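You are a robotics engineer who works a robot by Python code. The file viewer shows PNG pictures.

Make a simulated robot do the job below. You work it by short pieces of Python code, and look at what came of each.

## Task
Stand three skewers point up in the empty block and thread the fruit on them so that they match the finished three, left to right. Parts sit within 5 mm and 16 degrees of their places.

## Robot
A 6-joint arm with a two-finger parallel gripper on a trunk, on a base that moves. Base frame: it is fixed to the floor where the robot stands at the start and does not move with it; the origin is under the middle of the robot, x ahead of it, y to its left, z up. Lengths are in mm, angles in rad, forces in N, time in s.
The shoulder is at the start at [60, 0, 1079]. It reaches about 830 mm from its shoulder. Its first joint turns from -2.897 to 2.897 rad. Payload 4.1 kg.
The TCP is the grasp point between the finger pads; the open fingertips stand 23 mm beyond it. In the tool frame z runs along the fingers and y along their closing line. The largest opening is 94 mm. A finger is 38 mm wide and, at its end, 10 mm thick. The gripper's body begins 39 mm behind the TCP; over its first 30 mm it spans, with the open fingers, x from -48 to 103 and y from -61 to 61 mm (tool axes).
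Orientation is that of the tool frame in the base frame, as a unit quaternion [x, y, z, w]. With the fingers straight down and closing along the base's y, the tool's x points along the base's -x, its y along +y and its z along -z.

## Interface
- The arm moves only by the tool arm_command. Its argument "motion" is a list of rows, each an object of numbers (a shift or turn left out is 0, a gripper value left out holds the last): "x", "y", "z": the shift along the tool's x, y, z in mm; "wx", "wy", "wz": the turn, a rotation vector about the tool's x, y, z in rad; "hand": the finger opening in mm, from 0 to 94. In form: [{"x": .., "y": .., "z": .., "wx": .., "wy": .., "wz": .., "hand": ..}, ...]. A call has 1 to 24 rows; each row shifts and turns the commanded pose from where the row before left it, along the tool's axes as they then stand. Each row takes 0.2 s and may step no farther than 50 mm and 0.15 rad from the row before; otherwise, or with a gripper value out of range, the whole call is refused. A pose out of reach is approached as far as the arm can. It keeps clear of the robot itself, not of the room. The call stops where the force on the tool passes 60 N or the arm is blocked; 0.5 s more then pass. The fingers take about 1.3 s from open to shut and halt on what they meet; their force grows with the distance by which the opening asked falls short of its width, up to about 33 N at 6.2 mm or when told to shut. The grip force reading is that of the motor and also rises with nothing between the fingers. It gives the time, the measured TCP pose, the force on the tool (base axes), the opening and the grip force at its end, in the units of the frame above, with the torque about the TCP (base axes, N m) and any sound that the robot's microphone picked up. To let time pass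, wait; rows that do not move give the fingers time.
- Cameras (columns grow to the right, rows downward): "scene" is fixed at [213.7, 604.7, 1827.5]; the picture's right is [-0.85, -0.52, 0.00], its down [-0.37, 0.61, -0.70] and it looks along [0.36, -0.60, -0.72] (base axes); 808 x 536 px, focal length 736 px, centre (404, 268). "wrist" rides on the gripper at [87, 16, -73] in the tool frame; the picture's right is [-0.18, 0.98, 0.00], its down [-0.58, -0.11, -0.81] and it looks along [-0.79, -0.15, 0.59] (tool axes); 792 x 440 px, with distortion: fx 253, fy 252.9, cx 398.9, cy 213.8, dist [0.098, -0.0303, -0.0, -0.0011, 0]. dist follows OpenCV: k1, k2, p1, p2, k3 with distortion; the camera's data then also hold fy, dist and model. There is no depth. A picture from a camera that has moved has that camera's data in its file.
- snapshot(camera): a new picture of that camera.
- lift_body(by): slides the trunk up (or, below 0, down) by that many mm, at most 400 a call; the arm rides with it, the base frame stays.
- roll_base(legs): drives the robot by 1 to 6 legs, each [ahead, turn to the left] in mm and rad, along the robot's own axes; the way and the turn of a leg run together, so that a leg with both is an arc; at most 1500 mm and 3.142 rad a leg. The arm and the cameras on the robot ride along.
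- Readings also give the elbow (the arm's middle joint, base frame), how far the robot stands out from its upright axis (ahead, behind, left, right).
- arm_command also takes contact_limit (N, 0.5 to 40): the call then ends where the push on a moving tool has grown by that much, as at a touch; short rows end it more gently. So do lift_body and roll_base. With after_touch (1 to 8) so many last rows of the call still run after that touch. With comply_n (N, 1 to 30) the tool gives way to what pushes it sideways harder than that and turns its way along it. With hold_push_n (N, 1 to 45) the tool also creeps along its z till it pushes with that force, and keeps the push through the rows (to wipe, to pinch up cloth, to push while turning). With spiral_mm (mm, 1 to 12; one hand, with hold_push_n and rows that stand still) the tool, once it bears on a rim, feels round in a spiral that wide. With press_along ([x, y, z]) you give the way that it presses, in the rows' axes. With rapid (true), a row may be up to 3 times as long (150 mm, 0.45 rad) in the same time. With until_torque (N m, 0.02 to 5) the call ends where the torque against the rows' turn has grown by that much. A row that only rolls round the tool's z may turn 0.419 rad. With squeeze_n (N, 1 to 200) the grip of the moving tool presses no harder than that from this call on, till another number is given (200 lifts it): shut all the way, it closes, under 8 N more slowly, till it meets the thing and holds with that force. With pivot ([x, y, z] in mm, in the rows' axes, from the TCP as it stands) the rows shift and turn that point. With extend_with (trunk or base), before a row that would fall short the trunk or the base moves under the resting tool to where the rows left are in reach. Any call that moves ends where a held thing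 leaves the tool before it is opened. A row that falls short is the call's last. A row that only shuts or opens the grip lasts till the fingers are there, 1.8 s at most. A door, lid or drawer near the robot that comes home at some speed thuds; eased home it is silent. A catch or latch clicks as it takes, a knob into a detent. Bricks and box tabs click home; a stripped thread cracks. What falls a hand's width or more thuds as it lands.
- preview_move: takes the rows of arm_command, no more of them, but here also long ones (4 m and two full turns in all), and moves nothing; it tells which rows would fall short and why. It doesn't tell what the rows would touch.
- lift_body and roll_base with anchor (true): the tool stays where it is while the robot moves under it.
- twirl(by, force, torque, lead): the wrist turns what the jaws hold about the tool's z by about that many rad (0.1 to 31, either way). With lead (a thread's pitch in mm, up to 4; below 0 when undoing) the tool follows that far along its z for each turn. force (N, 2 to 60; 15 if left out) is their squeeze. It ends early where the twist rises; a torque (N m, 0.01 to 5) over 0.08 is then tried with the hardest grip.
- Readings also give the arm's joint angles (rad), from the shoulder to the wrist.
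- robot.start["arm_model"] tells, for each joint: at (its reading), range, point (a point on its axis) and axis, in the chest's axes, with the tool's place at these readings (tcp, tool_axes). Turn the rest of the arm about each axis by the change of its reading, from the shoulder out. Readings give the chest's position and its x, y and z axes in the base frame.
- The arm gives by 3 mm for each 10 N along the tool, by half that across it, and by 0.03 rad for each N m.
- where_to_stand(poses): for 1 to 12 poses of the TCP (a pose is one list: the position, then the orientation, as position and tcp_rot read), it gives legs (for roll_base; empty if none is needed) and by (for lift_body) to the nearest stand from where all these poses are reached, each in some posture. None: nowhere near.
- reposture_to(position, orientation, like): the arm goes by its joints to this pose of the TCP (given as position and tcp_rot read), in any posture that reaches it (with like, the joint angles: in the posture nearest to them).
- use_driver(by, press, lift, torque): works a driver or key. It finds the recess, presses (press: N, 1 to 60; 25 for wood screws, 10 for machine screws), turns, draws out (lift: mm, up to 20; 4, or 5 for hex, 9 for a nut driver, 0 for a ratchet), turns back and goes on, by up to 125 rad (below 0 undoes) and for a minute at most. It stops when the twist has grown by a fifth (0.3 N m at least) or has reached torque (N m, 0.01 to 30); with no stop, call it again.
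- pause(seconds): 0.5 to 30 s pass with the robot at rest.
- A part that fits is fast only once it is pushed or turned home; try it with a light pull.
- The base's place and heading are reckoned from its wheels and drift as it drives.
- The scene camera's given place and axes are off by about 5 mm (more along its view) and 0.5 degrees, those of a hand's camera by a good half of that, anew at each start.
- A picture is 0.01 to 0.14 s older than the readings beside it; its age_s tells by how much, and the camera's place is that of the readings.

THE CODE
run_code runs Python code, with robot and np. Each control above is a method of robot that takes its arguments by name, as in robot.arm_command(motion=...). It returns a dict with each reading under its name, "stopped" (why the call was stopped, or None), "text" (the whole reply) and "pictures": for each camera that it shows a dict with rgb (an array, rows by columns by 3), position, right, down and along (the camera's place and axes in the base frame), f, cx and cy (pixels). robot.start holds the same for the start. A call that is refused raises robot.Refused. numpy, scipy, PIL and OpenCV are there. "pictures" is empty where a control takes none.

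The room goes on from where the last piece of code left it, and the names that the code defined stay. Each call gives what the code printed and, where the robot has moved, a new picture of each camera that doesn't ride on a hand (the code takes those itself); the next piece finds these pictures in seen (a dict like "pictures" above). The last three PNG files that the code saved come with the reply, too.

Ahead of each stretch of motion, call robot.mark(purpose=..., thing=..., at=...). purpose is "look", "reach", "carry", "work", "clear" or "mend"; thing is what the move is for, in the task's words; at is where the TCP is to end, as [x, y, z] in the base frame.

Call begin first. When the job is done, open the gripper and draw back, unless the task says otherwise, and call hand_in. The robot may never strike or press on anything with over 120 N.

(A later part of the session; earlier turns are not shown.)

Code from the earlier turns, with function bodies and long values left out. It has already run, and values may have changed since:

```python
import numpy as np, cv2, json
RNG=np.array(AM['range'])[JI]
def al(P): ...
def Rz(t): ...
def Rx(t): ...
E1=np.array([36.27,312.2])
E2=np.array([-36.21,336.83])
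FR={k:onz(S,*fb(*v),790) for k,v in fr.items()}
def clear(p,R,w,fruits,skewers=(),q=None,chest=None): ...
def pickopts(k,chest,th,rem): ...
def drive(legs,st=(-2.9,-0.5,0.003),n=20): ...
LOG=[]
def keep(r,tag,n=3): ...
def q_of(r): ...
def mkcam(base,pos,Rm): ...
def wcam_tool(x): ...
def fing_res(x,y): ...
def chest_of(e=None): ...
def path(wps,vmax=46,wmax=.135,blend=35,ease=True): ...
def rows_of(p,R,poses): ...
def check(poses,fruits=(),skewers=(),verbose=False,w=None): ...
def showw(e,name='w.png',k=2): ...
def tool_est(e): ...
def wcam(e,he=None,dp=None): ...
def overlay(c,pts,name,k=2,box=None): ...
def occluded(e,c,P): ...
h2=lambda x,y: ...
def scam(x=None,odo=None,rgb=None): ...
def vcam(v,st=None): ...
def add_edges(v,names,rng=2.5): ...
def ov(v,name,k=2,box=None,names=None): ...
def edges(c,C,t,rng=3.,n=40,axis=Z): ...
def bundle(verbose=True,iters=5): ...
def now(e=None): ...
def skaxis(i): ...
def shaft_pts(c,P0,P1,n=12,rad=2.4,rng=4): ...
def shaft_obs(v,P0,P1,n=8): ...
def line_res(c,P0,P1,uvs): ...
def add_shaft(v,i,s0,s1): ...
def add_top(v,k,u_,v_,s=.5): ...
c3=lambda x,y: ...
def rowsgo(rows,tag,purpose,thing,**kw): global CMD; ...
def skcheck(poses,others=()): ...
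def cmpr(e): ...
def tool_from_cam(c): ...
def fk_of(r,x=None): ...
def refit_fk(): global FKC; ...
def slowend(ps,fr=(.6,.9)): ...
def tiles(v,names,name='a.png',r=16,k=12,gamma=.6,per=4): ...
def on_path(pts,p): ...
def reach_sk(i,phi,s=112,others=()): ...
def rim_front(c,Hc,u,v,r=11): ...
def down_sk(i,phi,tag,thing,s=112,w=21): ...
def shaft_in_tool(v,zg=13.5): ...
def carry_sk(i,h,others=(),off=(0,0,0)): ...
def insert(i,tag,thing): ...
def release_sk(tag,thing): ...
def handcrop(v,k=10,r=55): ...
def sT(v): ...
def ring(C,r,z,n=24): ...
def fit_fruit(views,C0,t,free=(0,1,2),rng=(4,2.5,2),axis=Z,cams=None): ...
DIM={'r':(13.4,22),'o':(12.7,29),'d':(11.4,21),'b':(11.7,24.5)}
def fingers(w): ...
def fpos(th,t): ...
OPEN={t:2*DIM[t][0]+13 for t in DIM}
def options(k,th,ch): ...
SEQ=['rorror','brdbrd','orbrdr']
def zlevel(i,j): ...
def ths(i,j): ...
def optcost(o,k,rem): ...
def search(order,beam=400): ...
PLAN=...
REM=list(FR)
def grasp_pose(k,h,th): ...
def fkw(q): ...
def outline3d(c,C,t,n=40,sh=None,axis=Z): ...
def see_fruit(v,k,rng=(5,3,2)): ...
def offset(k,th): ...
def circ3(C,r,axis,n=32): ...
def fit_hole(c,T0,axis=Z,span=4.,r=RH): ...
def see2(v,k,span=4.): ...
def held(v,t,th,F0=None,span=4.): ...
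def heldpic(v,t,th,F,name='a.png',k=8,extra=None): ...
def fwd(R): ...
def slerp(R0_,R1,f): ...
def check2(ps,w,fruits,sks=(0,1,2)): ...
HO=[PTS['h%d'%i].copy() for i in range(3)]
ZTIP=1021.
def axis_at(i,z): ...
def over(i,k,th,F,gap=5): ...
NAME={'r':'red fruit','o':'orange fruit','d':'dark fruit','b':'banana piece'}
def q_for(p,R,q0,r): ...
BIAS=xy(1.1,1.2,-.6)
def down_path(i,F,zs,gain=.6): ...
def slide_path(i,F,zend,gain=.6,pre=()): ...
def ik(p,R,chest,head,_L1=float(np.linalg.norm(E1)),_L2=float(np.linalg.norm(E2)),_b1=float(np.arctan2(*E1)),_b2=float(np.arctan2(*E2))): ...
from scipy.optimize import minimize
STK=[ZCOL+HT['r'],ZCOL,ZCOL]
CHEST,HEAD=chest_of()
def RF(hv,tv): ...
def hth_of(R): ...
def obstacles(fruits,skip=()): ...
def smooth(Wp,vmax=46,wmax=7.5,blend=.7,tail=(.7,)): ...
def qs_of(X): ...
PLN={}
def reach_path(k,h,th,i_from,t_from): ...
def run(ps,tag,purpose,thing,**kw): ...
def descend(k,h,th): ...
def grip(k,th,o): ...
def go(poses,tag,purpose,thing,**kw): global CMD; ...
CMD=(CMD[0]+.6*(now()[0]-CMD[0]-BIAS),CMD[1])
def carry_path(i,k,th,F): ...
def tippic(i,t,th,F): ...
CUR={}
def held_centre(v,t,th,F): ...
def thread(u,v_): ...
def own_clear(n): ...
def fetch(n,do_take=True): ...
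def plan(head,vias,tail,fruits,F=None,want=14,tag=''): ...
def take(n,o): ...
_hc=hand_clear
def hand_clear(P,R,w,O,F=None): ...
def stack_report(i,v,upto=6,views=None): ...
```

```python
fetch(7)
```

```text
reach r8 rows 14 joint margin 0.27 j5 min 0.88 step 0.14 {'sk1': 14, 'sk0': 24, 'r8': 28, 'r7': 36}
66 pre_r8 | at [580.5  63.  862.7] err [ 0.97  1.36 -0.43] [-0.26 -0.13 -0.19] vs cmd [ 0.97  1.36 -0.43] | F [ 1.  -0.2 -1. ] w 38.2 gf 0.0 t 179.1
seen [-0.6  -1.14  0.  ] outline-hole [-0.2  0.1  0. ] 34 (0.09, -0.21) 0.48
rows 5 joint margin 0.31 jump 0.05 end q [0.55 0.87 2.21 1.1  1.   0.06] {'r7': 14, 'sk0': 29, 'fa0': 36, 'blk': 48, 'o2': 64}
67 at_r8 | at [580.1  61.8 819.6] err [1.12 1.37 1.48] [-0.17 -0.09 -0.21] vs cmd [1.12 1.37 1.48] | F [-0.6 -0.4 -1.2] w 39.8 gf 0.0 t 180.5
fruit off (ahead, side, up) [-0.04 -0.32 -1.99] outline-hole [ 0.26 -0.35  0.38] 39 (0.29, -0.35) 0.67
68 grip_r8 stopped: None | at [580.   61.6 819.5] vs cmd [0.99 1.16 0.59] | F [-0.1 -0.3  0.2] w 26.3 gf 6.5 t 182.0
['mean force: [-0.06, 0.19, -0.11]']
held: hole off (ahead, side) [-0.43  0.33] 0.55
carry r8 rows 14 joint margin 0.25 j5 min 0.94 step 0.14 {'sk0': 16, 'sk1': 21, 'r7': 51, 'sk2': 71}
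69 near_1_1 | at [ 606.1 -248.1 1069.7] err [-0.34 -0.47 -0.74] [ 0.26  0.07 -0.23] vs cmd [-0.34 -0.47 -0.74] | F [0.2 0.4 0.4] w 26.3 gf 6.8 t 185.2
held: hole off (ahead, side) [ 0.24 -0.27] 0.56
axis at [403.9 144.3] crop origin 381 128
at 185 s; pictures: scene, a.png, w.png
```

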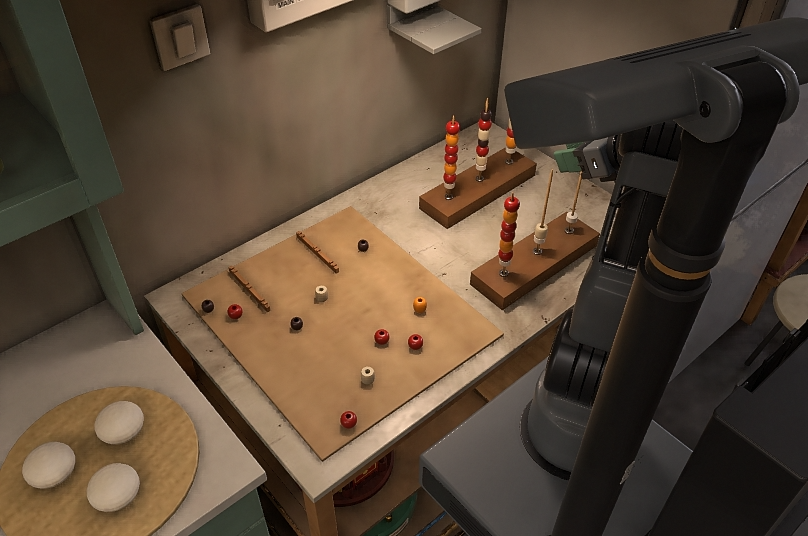

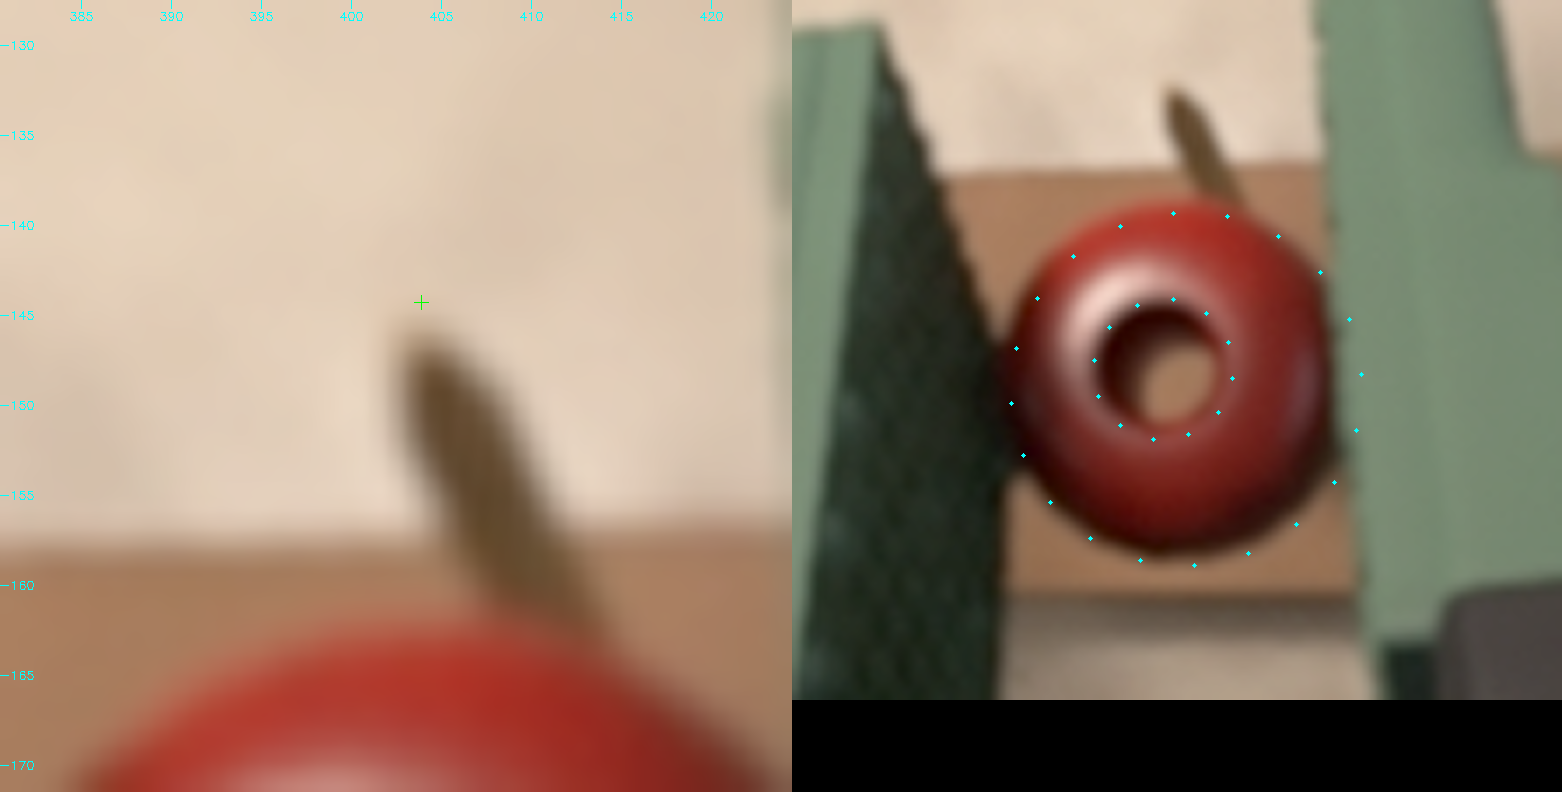

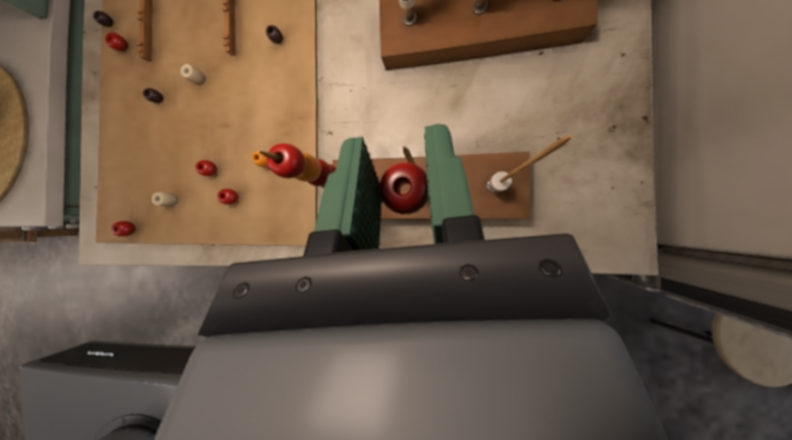

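```python
def grip(k,th,o):
    assert abs(o[0])<3.5 and abs(o[1])<4 and abs(o[2])<3
    a=np.radians(th); up=np.array([np.sin(a),0,-np.cos(a)]); fw=np.array([np.cos(a),0,np.sin(a)])
    dz=o[2]+.3 if o[2]<-1 else 0; df=o[0] if abs(o[0])>1.3 else 0; d=up*dz+fw*df+np.array([0,o[1]+.1,0])
    rows=([{'x':round(float(d[0]),2),'y':round(float(d[1]),2),'z':round(float(d[2]),2),'hand':OPEN[k[0]]-4}] if np.linalg.norm(d)>.5 else [])+[{'hand':0}]
    e=rowsgo(rows,'grip_'+k,'reach',NAME[k[0]],squeeze_n=5); v=len(LOG)-1
    F,*_=held(v,k[0],th,fpos(th,k[0])+up*(FR[k][2]-(now()[0]+now()[1]@fpos(th,k[0]))[2]))
    assert abs(e['r']['grip_width']-2*DIM[k[0]][0])<3; return F
if thread(403.3,145.3):
    fetch(8,False); heldpic(len(LOG)-1,'d',56,held(len(LOG)-1,'d',56)[0])
```

```text
tip off axis [-0.6  0.4]
70 over_r8 | at [ 637.7 -242.5 1059.4] err [ 0.57  1.12 -0.06] [ 0.17  0.05 -0.19] vs cmd [ 0.57  1.12 -0.06] | F [-0.   0.1 -0.3] w 26.3 gf 6.3 t 186.2
fruit-tip [-0.    0.51 17.49]
rows 17 joint margin 0.49 jump 0.05 end q [1.04 0.66 2.05 1.68 0.86 0.52] {'sk2': 36, 'sk0': 47, 'blk': 68, 'fa2': 107, 'fa0': 127}
71 seat_r8 | at [ 638.6 -244.4  914.3] err [1.2  0.11 1.55] [ 0.22  0.05 -0.16] vs cmd [1.2  0.11 0.  ] | F [0.6 0.8 1.8] w 26.3 gf 6.4 t 193.3
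["stopped in row 17: the force on the tool changed by as much as was asked; the commanded pose now lies on the row's line, as far along as the tool got"]
centre z 893.4 expected 893.7 model 893.7 off axis [ 0.28 -0.98]
reach d3 rows 15 joint margin 0.19 j5 min 0.55 step 0.15 {'sk0': 13, 'sk1': 19, 'd3': 30, 'o2': 43}
72 pre_d3 | at [893.6  -0.6 864.3] err [3.19 1.81 1.11] [-0.06  0.17  0.34] vs cmd [3.19 1.81 1.11] | F [0.6 0.1 0.2] w 34.3 gf 0.1 t 197.2
seen [-0.73 -0.98  0.  ] outline-hole [0.2 0.8 0. ] 32 (0.13, -0.73) 0.56
rows 5 joint margin 0.42 jump 0.04 end q [0.25 1.05 1.65 2.44 0.6  0.35] {'bar2': 47, 'o2': 58, 'fa0': 68, 'blk': 73, 'sk0': 79}
73 at_d3 | at [888.9  -0.7 818.4] err [0.08 2.91 0.96] [-0.01  0.31 -0.18] vs cmd [0.08 2.91 0.96] | F [ 0.6 -0.1  0. ] w 34.8 gf 0.1 t 198.5
fruit off (ahead, side, up) [ 1.45  1.45 -0.81] outline-hole [ 0.36 -0.58  0.52] 35 (0.11, -0.74) 0.7
held: hole off (ahead, side) [1.28 1.62] 0.69
at 199 s; pictures: scene, w.png, a.png
```

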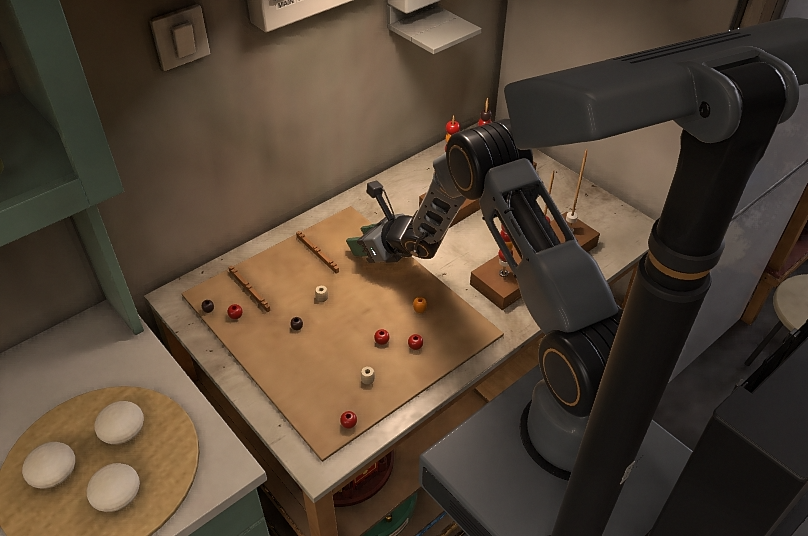

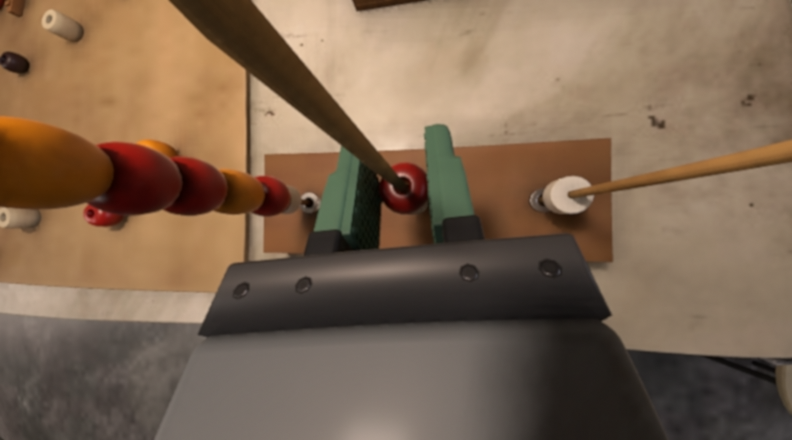

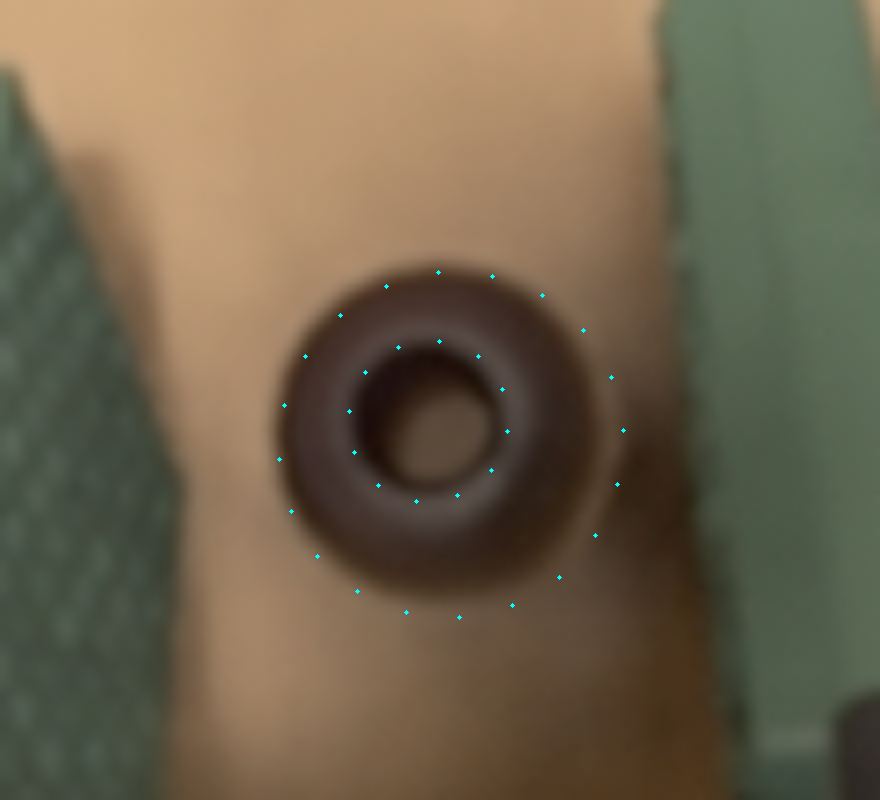

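```python
take(8,np.array([1.4,1.3,-1.01]))
```

```text
74 grip_d3 stopped: None | at [890.2  -2.2 817.1] vs cmd [ 0.14  1.8  -0.2 ] | F [ 0.1 -0.4 -0.6] w 21.3 gf 7.7 t 200.2
held: hole off (ahead, side) [-0.17  0.15] 0.7
carry d3 rows 14 joint margin 0.35 j5 min 0.57 step 0.14 {'sk0': 16, 'sk1': 16, 'sk2': 72, 'bar': 75}
75 near_1_2 | at [ 607.7 -247.7 1068.2] err [ 1.67  0.23 -0.65] [-0.16 -0.    0.16] vs cmd [ 1.67  0.23 -0.65] | F [-0.   0.4  0. ] w 21.3 gf 7.1 t 203.5
held: hole off (ahead, side) [ 0.07 -0.12] 0.53
axis at [404.2 146.1] crop origin 382 130
at 203 s; pictures: scene, a.png, w.png
```

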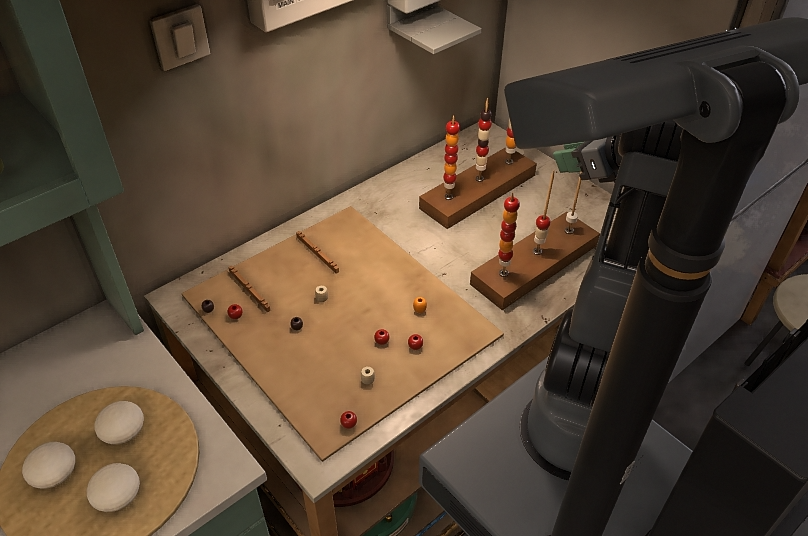

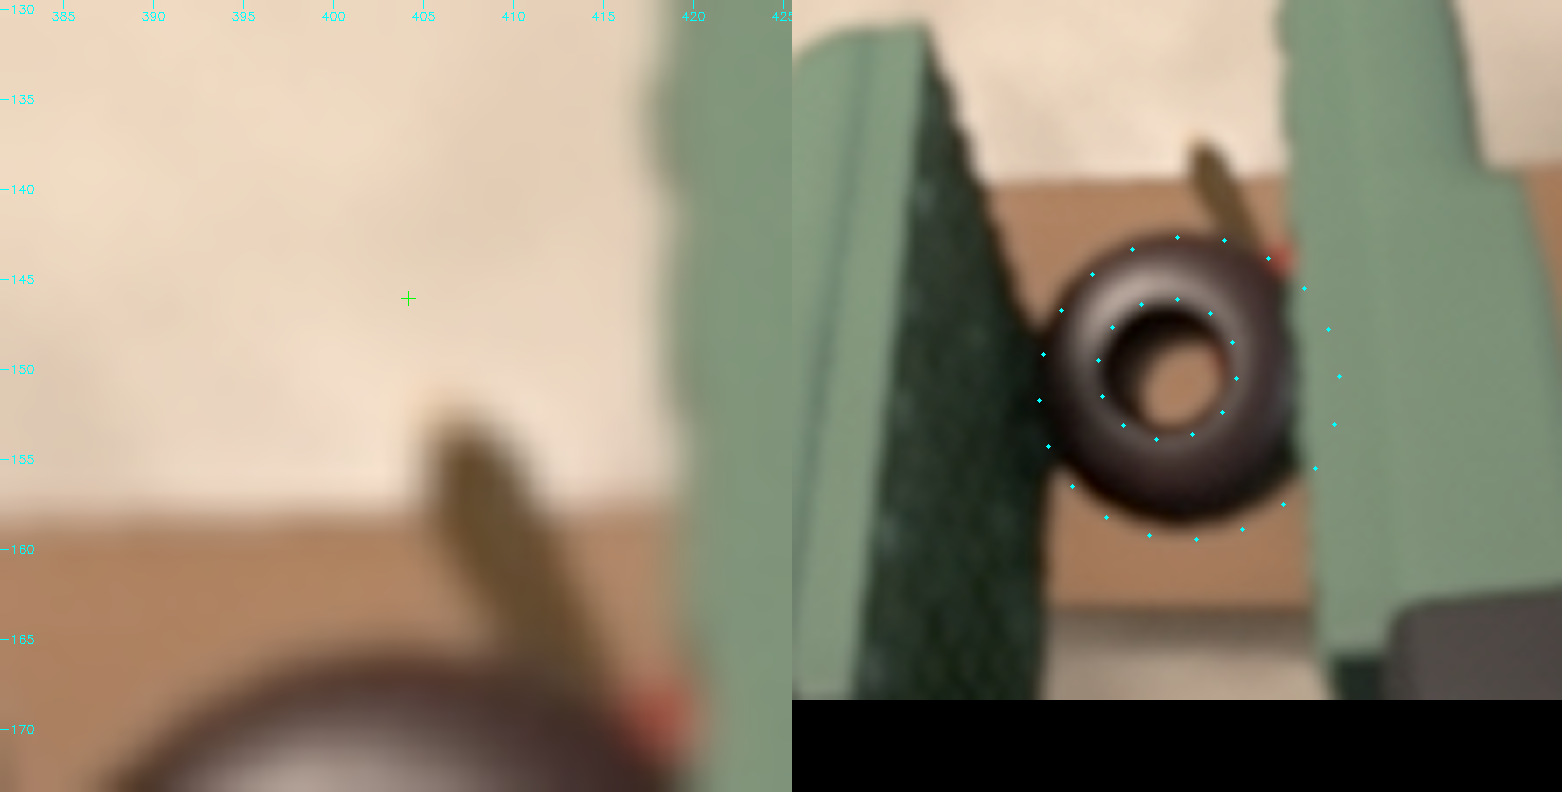

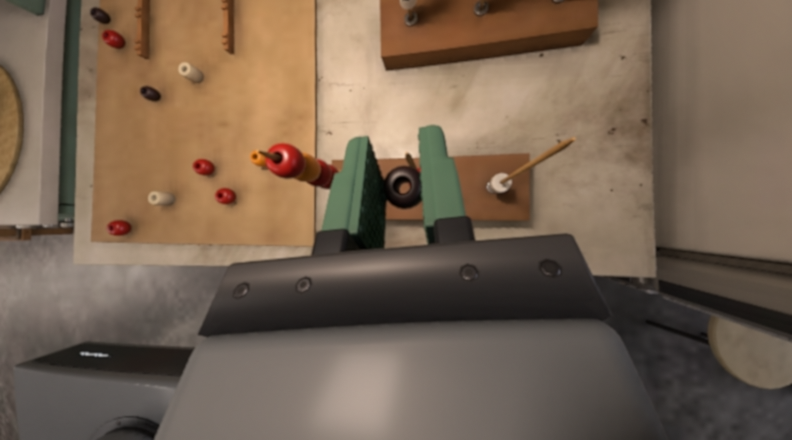

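```python
if thread(406.1,151.6): fetch(9)
```

```text
tip off axis [-3.55 -1.25]
76 over_d3 | at [ 634.  -244.3 1057.1] err [ 0.99  1.27 -0.78] [-0.2  -0.    0.16] vs cmd [ 0.99  1.27 -0.78] | F [-0.3  0.4  0.6] w 21.3 gf 7.0 t 204.6
fruit-tip [-0.32  0.4  16.29]
rows 15 joint margin 0.49 jump 0.05 end q [1.05 0.6  2.06 1.63 0.86 0.58] {'sk2': 36, 'sk0': 48, 'blk': 88, 'fa2': 109, 'fa0': 129}
77 seat_d3 | at [ 637.5 -242.5  934.3] err [1.22 2.39 0.91] [-0.08  0.02  0.19] vs cmd [1.22 2.4  0.01] | F [ 0.2 -1.1  0.3] w 20.6 gf 6.4 t 211.0
["stopped in row 15: the force on the tool changed by as much as was asked; the commanded pose now lies on the row's line, as far along as the tool got"]
centre z 914.4 expected 915.0 model 915.0 off axis [-0.37  1.01]
reach b2 rows 15 joint margin 0.20 j5 min 0.66 step 0.19 {'sk0': 13, 'sk1': 22, 'b2': 24, 'bar': 49}
78 pre_b2 | at [836.  143.6 863.2] err [0.75 2.87 0.08] [-0.15  0.13 -0.16] vs cmd [0.75 2.87 0.08] | F [1.2 0.3 0.1] w 36.1 gf 0.0 t 215.2
seen [-1.3  -0.13  0.  ] outline-hole [-0.2 -1.2  0. ] 26 (0.24, -1.03) 0.48
rows 5 joint margin 0.38 jump 0.05 end q [0.02 0.96 1.87 2.48 0.72 0.22] {'bar2': 31, 'd2': 41, 'r6': 46, 'o2': 47, 'r7': 61}
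79 at_b2 | at [835.7 140.3 816.3] err [ 1.61  0.41 -1.53] [-0.16  0.13 -0.14] vs cmd [ 1.61  0.41 -1.53] | F [ 0.  -0.7 -1.3] w 36.1 gf 0.0 t 216.5
fruit off (ahead, side, up) [ 0.26 -0.11  1.23] outline-hole [-0.07  1.07 -0.1 ] 40 (0.27, -1.58) 0.63
80 grip_b2 stopped: None | at [834.9 141.1 816.8] vs cmd [ 0.56  1.55 -0.67] | F [0.3 1.1 0.3] w 22.4 gf 2.9 t 218.1
['mean force: [0.03, 0.07, 0.08]']
held: hole off (ahead, side) [ 0.07 -0.12] 0.54
carry b2 rows 15 joint margin 0.33 j5 min 0.68 step 0.16 {'sk0': 16, 'sk1': 17, 'bar': 57, 'sk2': 72}
81 near_1_3 | at [ 606.  -248.5 1068.6] err [-0.26 -0.4   0.44] [ 0.04 -0.07  0.05] vs cmd [-0.26 -0.4   0.44] | F [ 0.3 -0.1 -1.6] w 22.4 gf 3.9 t 221.5
held: hole off (ahead, side) [-0.1   0.03] 0.63
axis at [403.  143.7] crop origin 381 127
at 221 s; pictures: scene, a.png, w.png
```

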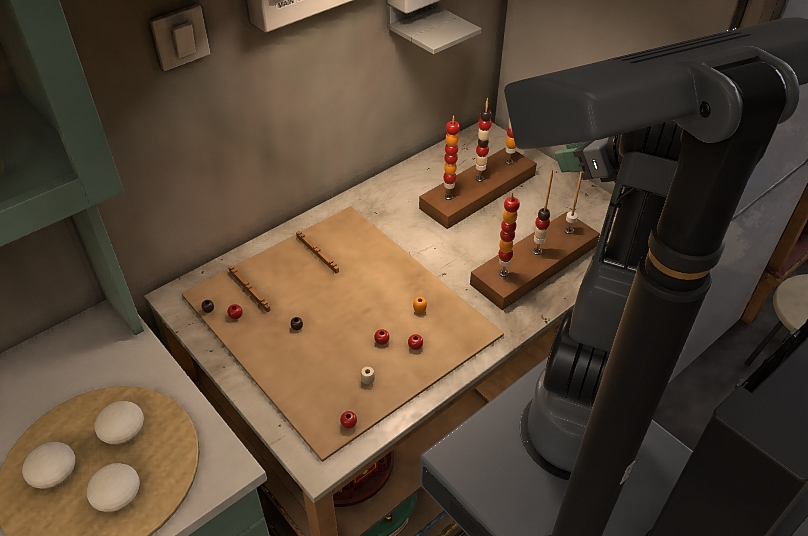

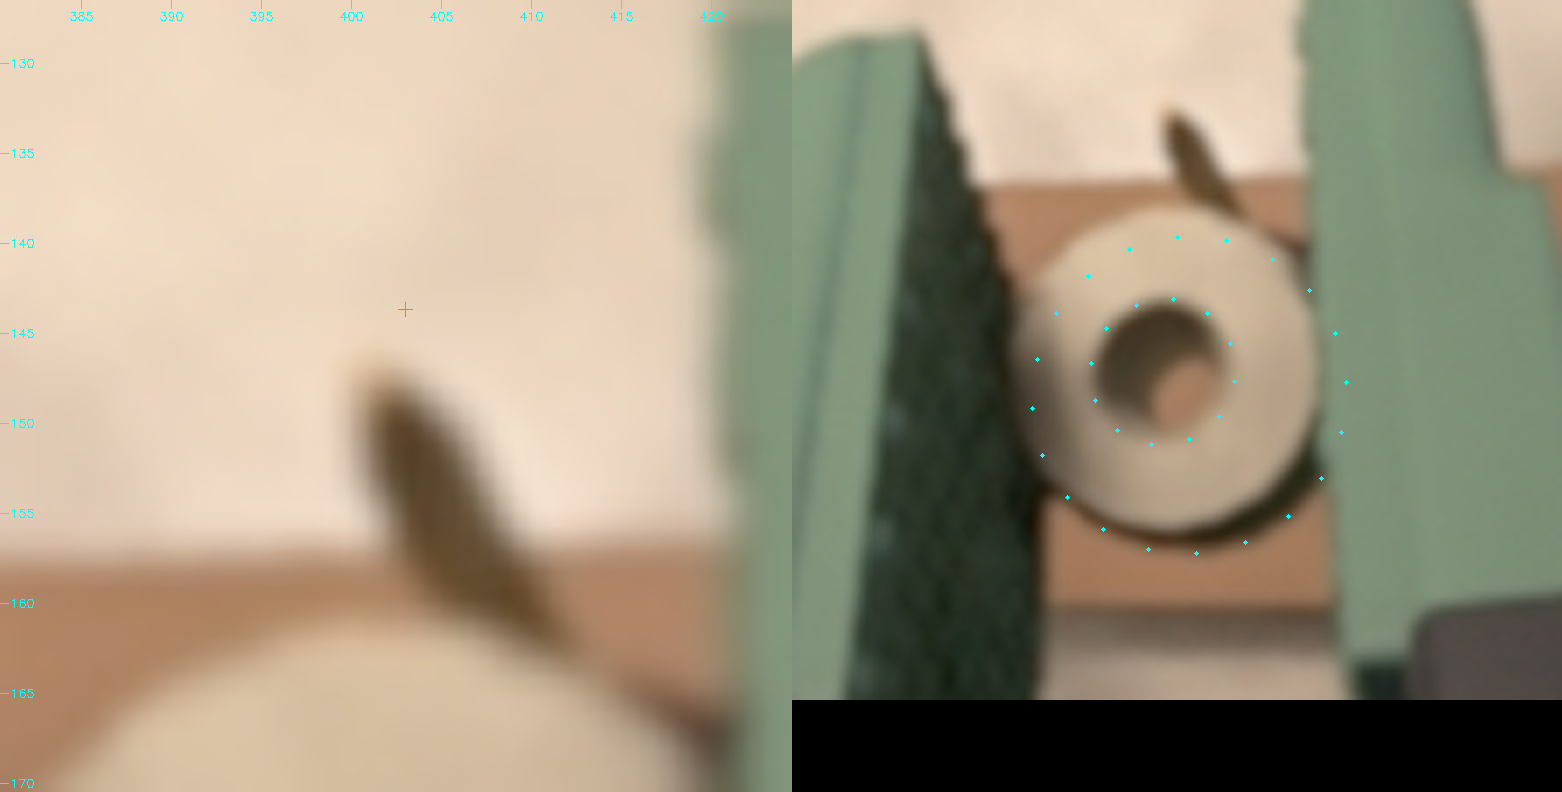

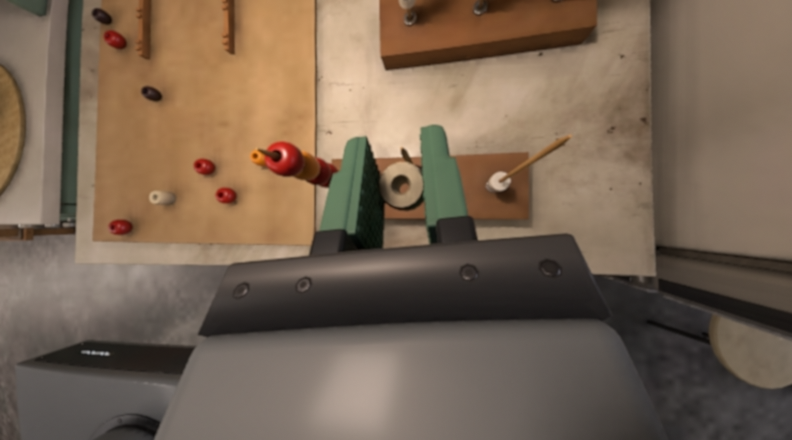

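```python
if thread(401.1,147.4): fetch(10)
```

```text
tip off axis [-2.29  1.25]
82 over_b2 | at [ 637.3 -241.2 1056. ] err [ 2.07  1.88 -0.79] [-0.02 -0.03  0.01] vs cmd [ 2.07  1.88 -0.79] | F [ 0.9 -0.1  0.5] w 22.4 gf 3.5 t 222.6
fruit-tip [ 1.45  1.24 17.68]
rows 14 joint margin 0.49 jump 0.05 end q [1.05 0.55 2.07 1.59 0.86 0.64] {'sk2': 36, 'sk0': 48, 'blk': 108, 'fa2': 113, 'fa0': 132}
83 seat_b2 | at [ 636.4 -244.2  954.2] err [0.17 0.78 0.63] [-0.01 -0.04  0.06] vs cmd [0.17 0.78 0.63] | F [ 1.  -0.4  2.5] w 22.4 gf 2.9 t 227.8
centre z 936.9 expected 937.8 model 937.8 off axis [-1.81 -0.51]
reach r7 rows 12 joint margin 0.22 j5 min 0.87 step 0.13 {'sk0': 14, 'sk1': 17, 'r7': 28, 'r6': 50}
84 pre_r7 | at [635.7  79.7 860.9] err [ 1.08  1.84 -2.23] [ 0.07 -0.14 -0.05] vs cmd [ 1.08  1.84 -2.23] | F [ 0.3 -0.  -0.7] w 39.5 gf 0.0 t 231.1
seen [-1.   -1.42  0.  ] outline-hole [-0.3  0.4  0. ] 39 (0.13, -0.19) 0.59
rows 5 joint margin 0.34 jump 0.05 end q [0.45 0.88 2.18 1.38 0.99 0.1 ] {'o2': 21, 'r6': 23, 'sk0': 29, 'fa0': 35, 'blk': 49}
85 at_r7 | at [635.1  76.9 818.4] err [ 1.48  0.72 -0.4 ] [ 0.06 -0.09 -0.08] vs cmd [ 1.48  0.72 -0.4 ] | F [-0.2 -0.7  0.2] w 39.5 gf 0.0 t 232.6
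fruit off (ahead, side, up) [-0.22 -0.83 -0.9 ] outline-hole [ 0.21 -0.44  0.32] 39 (0.38, -0.36) 0.72
86 grip_r7 stopped: None | at [634.1  78.3 818.7] vs cmd [ 1.04  2.16 -0.22] | F [-0.1 -0.3 -0.5] w 27.5 gf 3.3 t 234.3
held: hole off (ahead, side) [-0.25 -0.14] 0.67
carry r7 rows 12 joint margin 0.20 j5 min 0.94 step 0.13 {'sk0': 16, 'sk1': 21, 'o2': 53, 'r6': 57}
87 near_1_4 | at [ 609.  -249.4 1071.2] err [ 2.68 -1.2   1.56] [0.39 0.06 0.2 ] vs cmd [ 2.68 -1.2   1.56] | F [ 0.9 -0.  -0.3] w 27.5 gf 3.2 t 237.1
held: hole off (ahead, side) [-0.07  0.12] 0.61
axis at [403.  149.5] crop origin 380 133
at 237 s; pictures: scene, a.png, w.png
```

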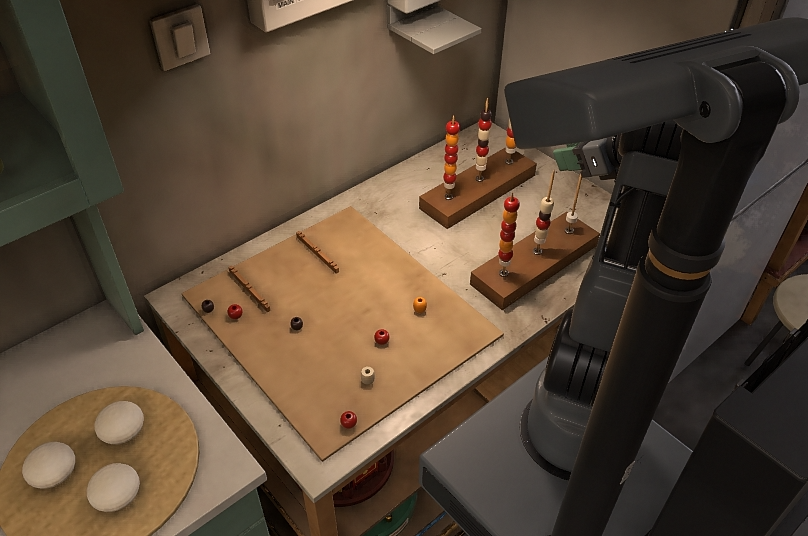

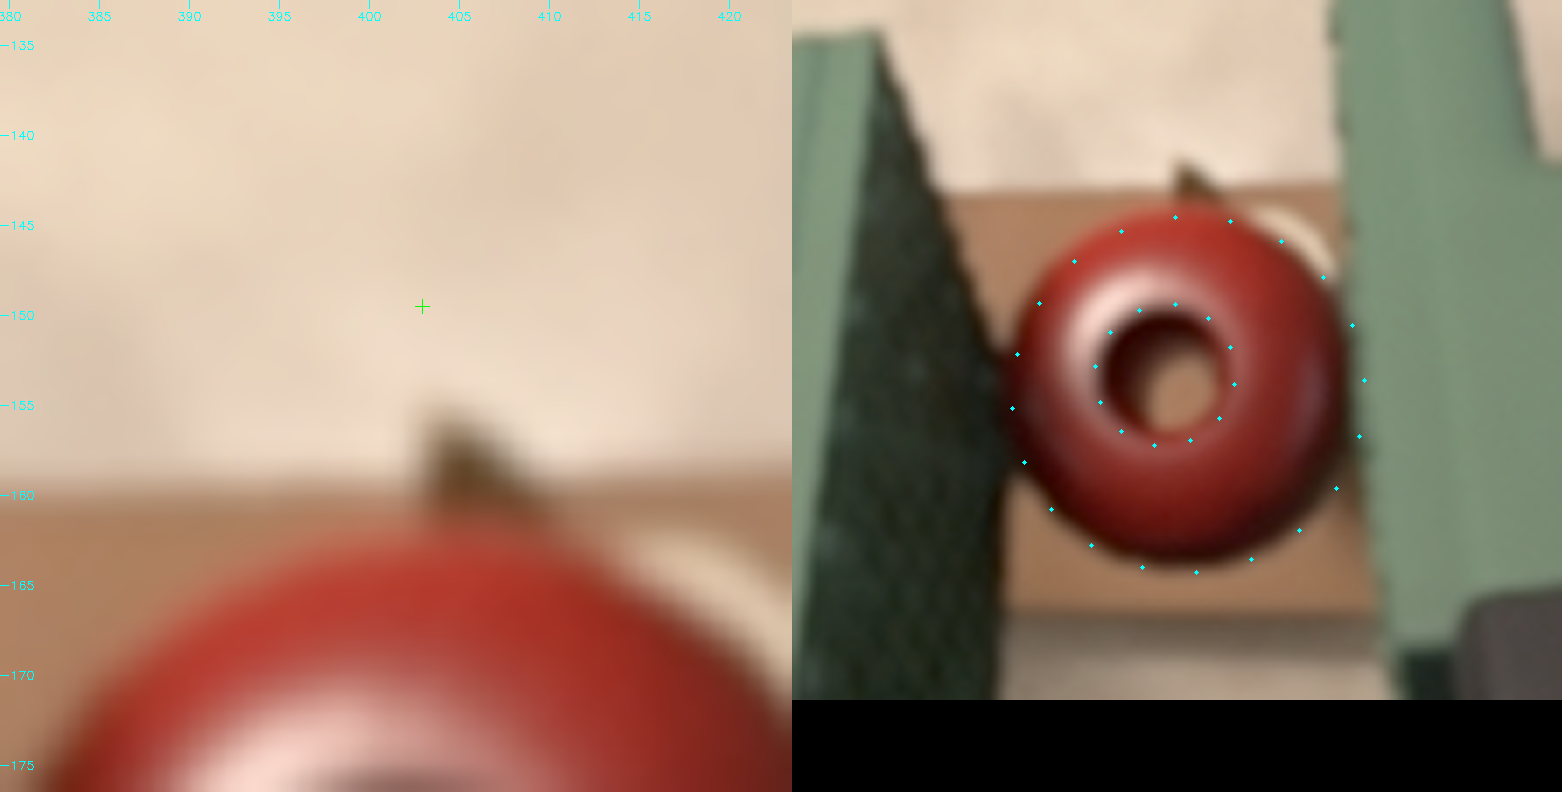

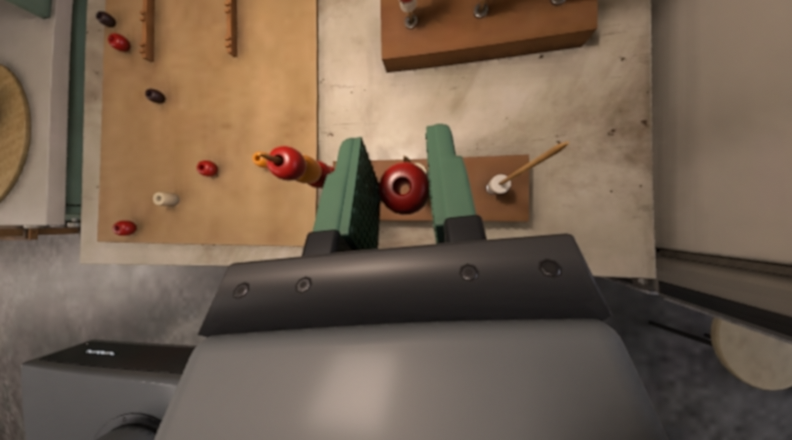

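```python
STK[1]-=.7
if thread(403.6,154.9): fetch(11)
```

```text
tip off axis [-3.49 -0.43]
88 over_r7 | at [ 635.8 -244.2 1057. ] err [ 2.62  0.41 -0.85] [0.24 0.03 0.21] vs cmd [ 2.62  0.41 -0.85] | F [ 0.3 -0.4 -0.4] w 27.5 gf 3.4 t 238.1
fruit-tip [ 0.96  0.04 15.87]
rows 12 joint margin 0.49 jump 0.05 end q [1.05 0.48 2.08 1.54 0.86 0.73] {'sk2': 38, 'sk0': 49, 'fa2': 121, 'blk': 134, 'fa0': 140}
89 seat_r7 | at [ 636.6 -242.7  980.1] err [0.82 2.   1.31] [0.19 0.01 0.14] vs cmd [0.83 2.   0.01] | F [-0.7 -0.1  0.9] w 27.5 gf 3.1 t 242.7
["stopped in row 12: the force on the tool changed by as much as was asked; the commanded pose now lies on the row's line, as far along as the tool got"]
centre z 960.0 expected 960.2 model 960.9 off axis [-1.74  1.08]
reach d2 rows 16 joint margin 0.20 j5 min 0.68 step 0.18 {'sk0': 14, 'sk1': 21, 'd2': 30, 'bar': 69}
90 pre_d2 | at [807.3 220.6 861.4] err [ 1.37  3.07 -1.8 ] [-0.16 -0.24  0.11] vs cmd [ 1.37  3.07 -1.8 ] | F [-0.2 -0.2 -0.6] w 36.0 gf 0.0 t 246.9
seen [-1.19 -0.28  0.  ] outline-hole [-0.2  0.7  0. ] 40 (0.1, -0.59) 0.63
rows 5 joint margin 0.34 jump 0.04 end q [-0.12  0.94  1.94  2.52  0.75  0.18] {'r6': 42, 'bar1': 44, 'b1': 68, 'o2': 81, 'r1': 90}
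91 at_d2 | at [804.9 218.3 817.6] err [ 0.33  1.83 -1.08] [-0.18 -0.25  0.05] vs cmd [ 0.33  1.83 -1.08] | F [ 0.2 -0.2  0.1] w 36.0 gf 0.0 t 248.1
fruit off (ahead, side, up) [ 0.42  0.49 -0.03] outline-hole [ 0.51 -2.07  0.74] 23 (0.97, -1.01) 0.75
92 grip_d2 stopped: None | at [805.5 217.6 818.3] vs cmd [ 0.86  1.4  -0.14] | F [-0.5 -0.5  0.2] w 22.0 gf 6.7 t 250.9
held: hole off (ahead, side) [ 0.19 -0.05] 0.66
carry d2 rows 16 joint margin 0.31 j5 min 0.71 step 0.16 {'sk0': 15, 'sk1': 16, 'sk2': 73, 'r6': 75}
93 near_1_5 | at [ 607.  -246.1 1068.2] err [ 1.37  2.08 -1.84] [ 0.13 -0.1   0.16] vs cmd [ 1.37  2.08 -1.84] | F [-0.3  0.   0.4] w 22.0 gf 6.9 t 254.6
held: hole off (ahead, side) [-0.1   0.03] 0.52
axis at [407.1 145.1] crop origin 385 129
at 255 s; pictures: scene, a.png, w.png
```

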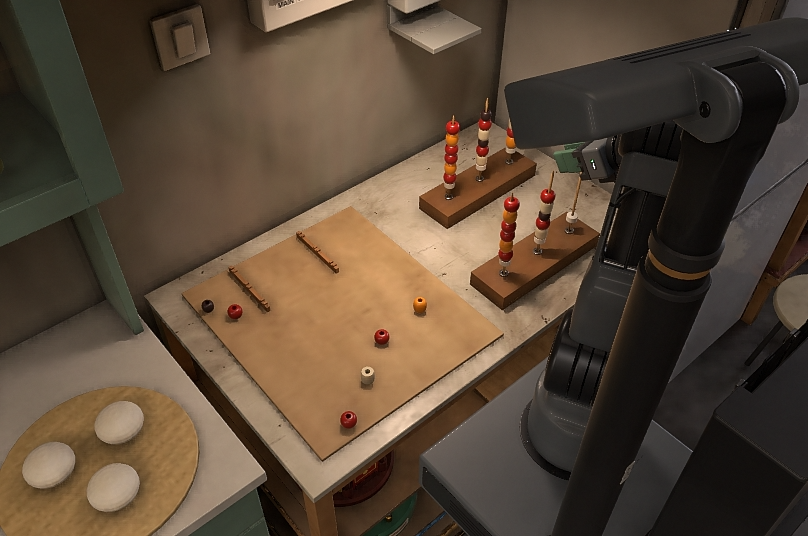

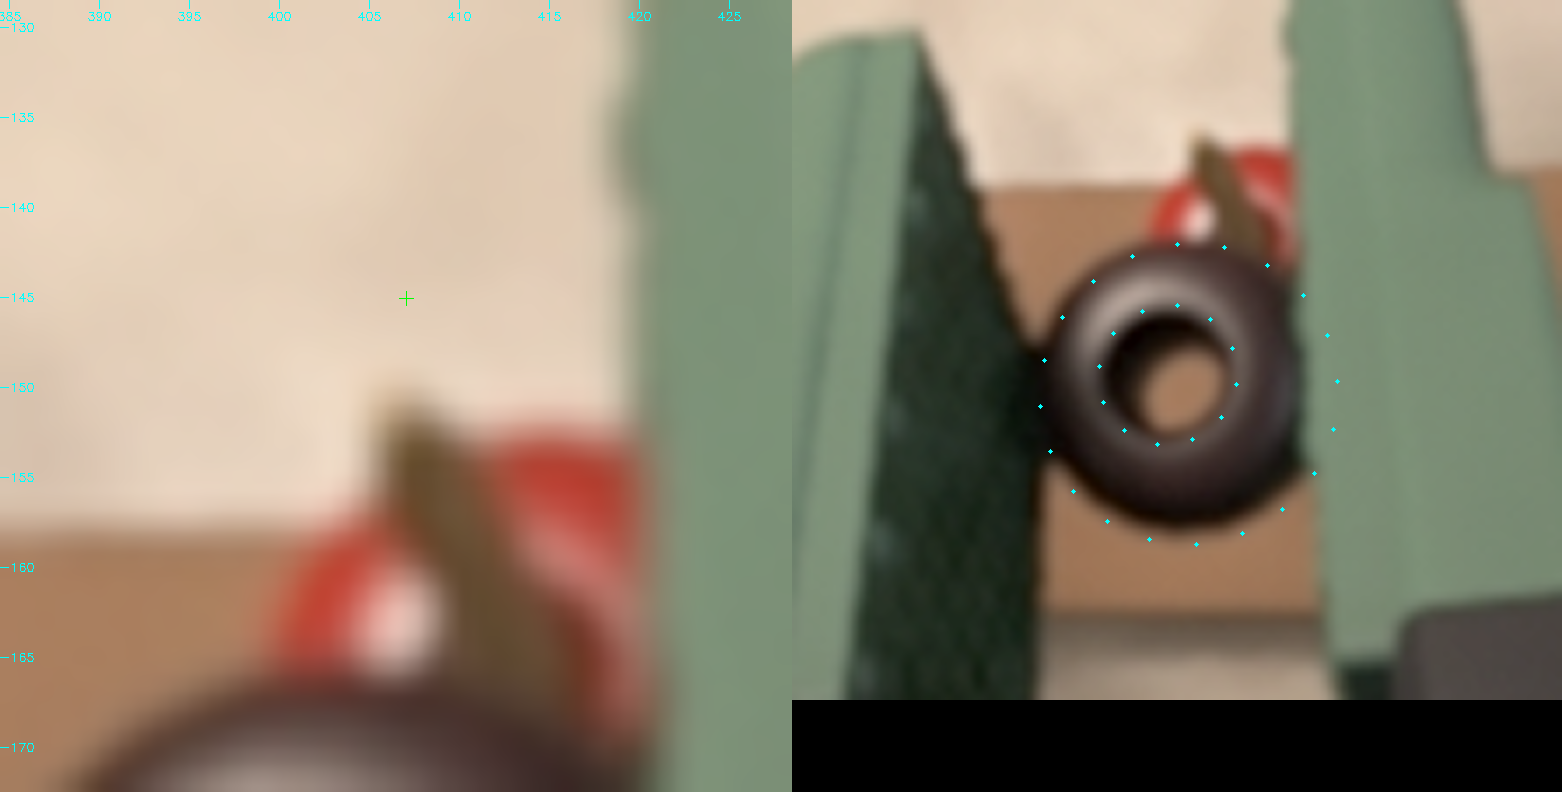

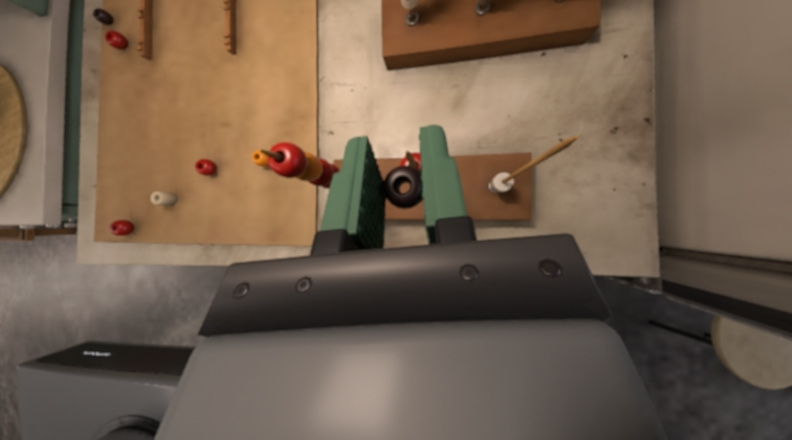

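```python
def slide_path(i,F,zend,gain=.6,pre=()):
    p,R=now(); err=BIAS+gain*(p-CMD[0]-BIAS); z0=(p+R@F)[2]
    zs=list(pre); z=zs[-1] if zs else z0; n=max(1,int(np.ceil((z-zend-6)/16)))
    if z>zend+8: zs+=list(np.linspace(z,zend+6,n+1)[1:])
    zs+=[zend+3,zend+1,zend-.7,zend-2.2]
    out=[]
    for z in zs:
        f=np.clip((ZTIP-4-z)/22,0,1); P=axis_at(i,z)*(1-f)+np.r_[HO[i][:2],z]*f
        out.append((P-R@F-err,CMD[1],0))
    return out
if thread(406.6,150.3): fetch(12)
```

```text
tip off axis [-3.28  0.3 ]
94 over_d2 | at [ 632.8 -244.4 1058.5] err [-0.3   0.52 -1.04] [ 0.12 -0.05  0.15] vs cmd [-0.3   0.52 -1.04] | F [-0.1 -0.3 -0.4] w 22.0 gf 7.0 t 255.9
fruit-tip [-1.51 -0.99 16.46]
rows 11 joint margin 0.49 jump 0.04 end q [1.04 0.43 2.07 1.49 0.86 0.8 ] {'sk2': 44, 'sk0': 56, 'fa2': 130, 'fa0': 147, 'blk': 156}
95 seat_d2 | at [ 638.9 -244.3 1002. ] err [1.71 0.28 0.87] [ 0.06 -0.1   0.17] vs cmd [1.71 0.28 0.87] | F [ 0.3 -0.1  0.1] w 22.0 gf 7.2 t 259.2
centre z 981.0 expected 981.5 model 982.2 off axis [ 1.3  -0.61]
reach o2 rows 12 joint margin 0.20 j5 min 0.88 step 0.17 {'sk0': 13, 'sk1': 16, 'o2': 23, 'sk2': 71}
96 pre_o2 | at [692.6  19.3 865.2] err [0.92 2.33 0.43] [ 0.13  0.28 -0.15] vs cmd [0.92 2.33 0.43] | F [-0.8 -0.6  0.5] w 40.1 gf 0.1 t 262.9
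seen [-1.56 -1.12  0.  ] outline-hole [0.  0.7 0. ] 37 (0.12, -0.92) 0.55
rows 5 joint margin 0.30 jump 0.06 end q [0.5  0.87 2.22 1.98 0.95 0.06] {'sk0': 33, 'blk': 39, 'fa0': 40, 'r6': 57, 'plate': 100}
97 at_o2 | at [691.2  16.4 818.8] err [ 0.99  1.1  -0.52] [ 0.01 -0.13 -0.05] vs cmd [ 0.99  1.1  -0.52] | F [ 0.7 -0.2 -0.6] w 40.1 gf 0.1 t 264.4
fruit off (ahead, side, up) [ 0.97 -0.21  0.34] outline-hole [ 0.27 -0.15  0.4 ] 40 (0.17, -0.72) 0.7
98 grip_o2 stopped: None | at [691.3  16.5 818.8] vs cmd [ 1.07  1.15 -0.59] | F [-0.5  1.1  0.7] w 24.3 gf 6.4 t 266.6
['mean force: [-0.06, -0.06, 0.17]']
held: hole off (ahead, side) [ 0.92 -0.05] 0.66
carry o2 rows 14 joint margin 0.21 j5 min 0.91 step 0.15 {'sk0': 16, 'sk1': 20, 'sk2': 24}
99 near_2_0 | at [ 605.8 -341.  1071.3] err [0.82 1.68 1.61] [-0.01  0.02 -0.16] vs cmd [0.82 1.68 1.61] | F [ 0.2 -0.7 -0.5] w 24.3 gf 7.1 t 269.8
held: hole off (ahead, side) [0. 0.] 0.48
axis at [406.5 145.3] crop origin 384 129
at 270 s; pictures: scene, a.png, w.png
```

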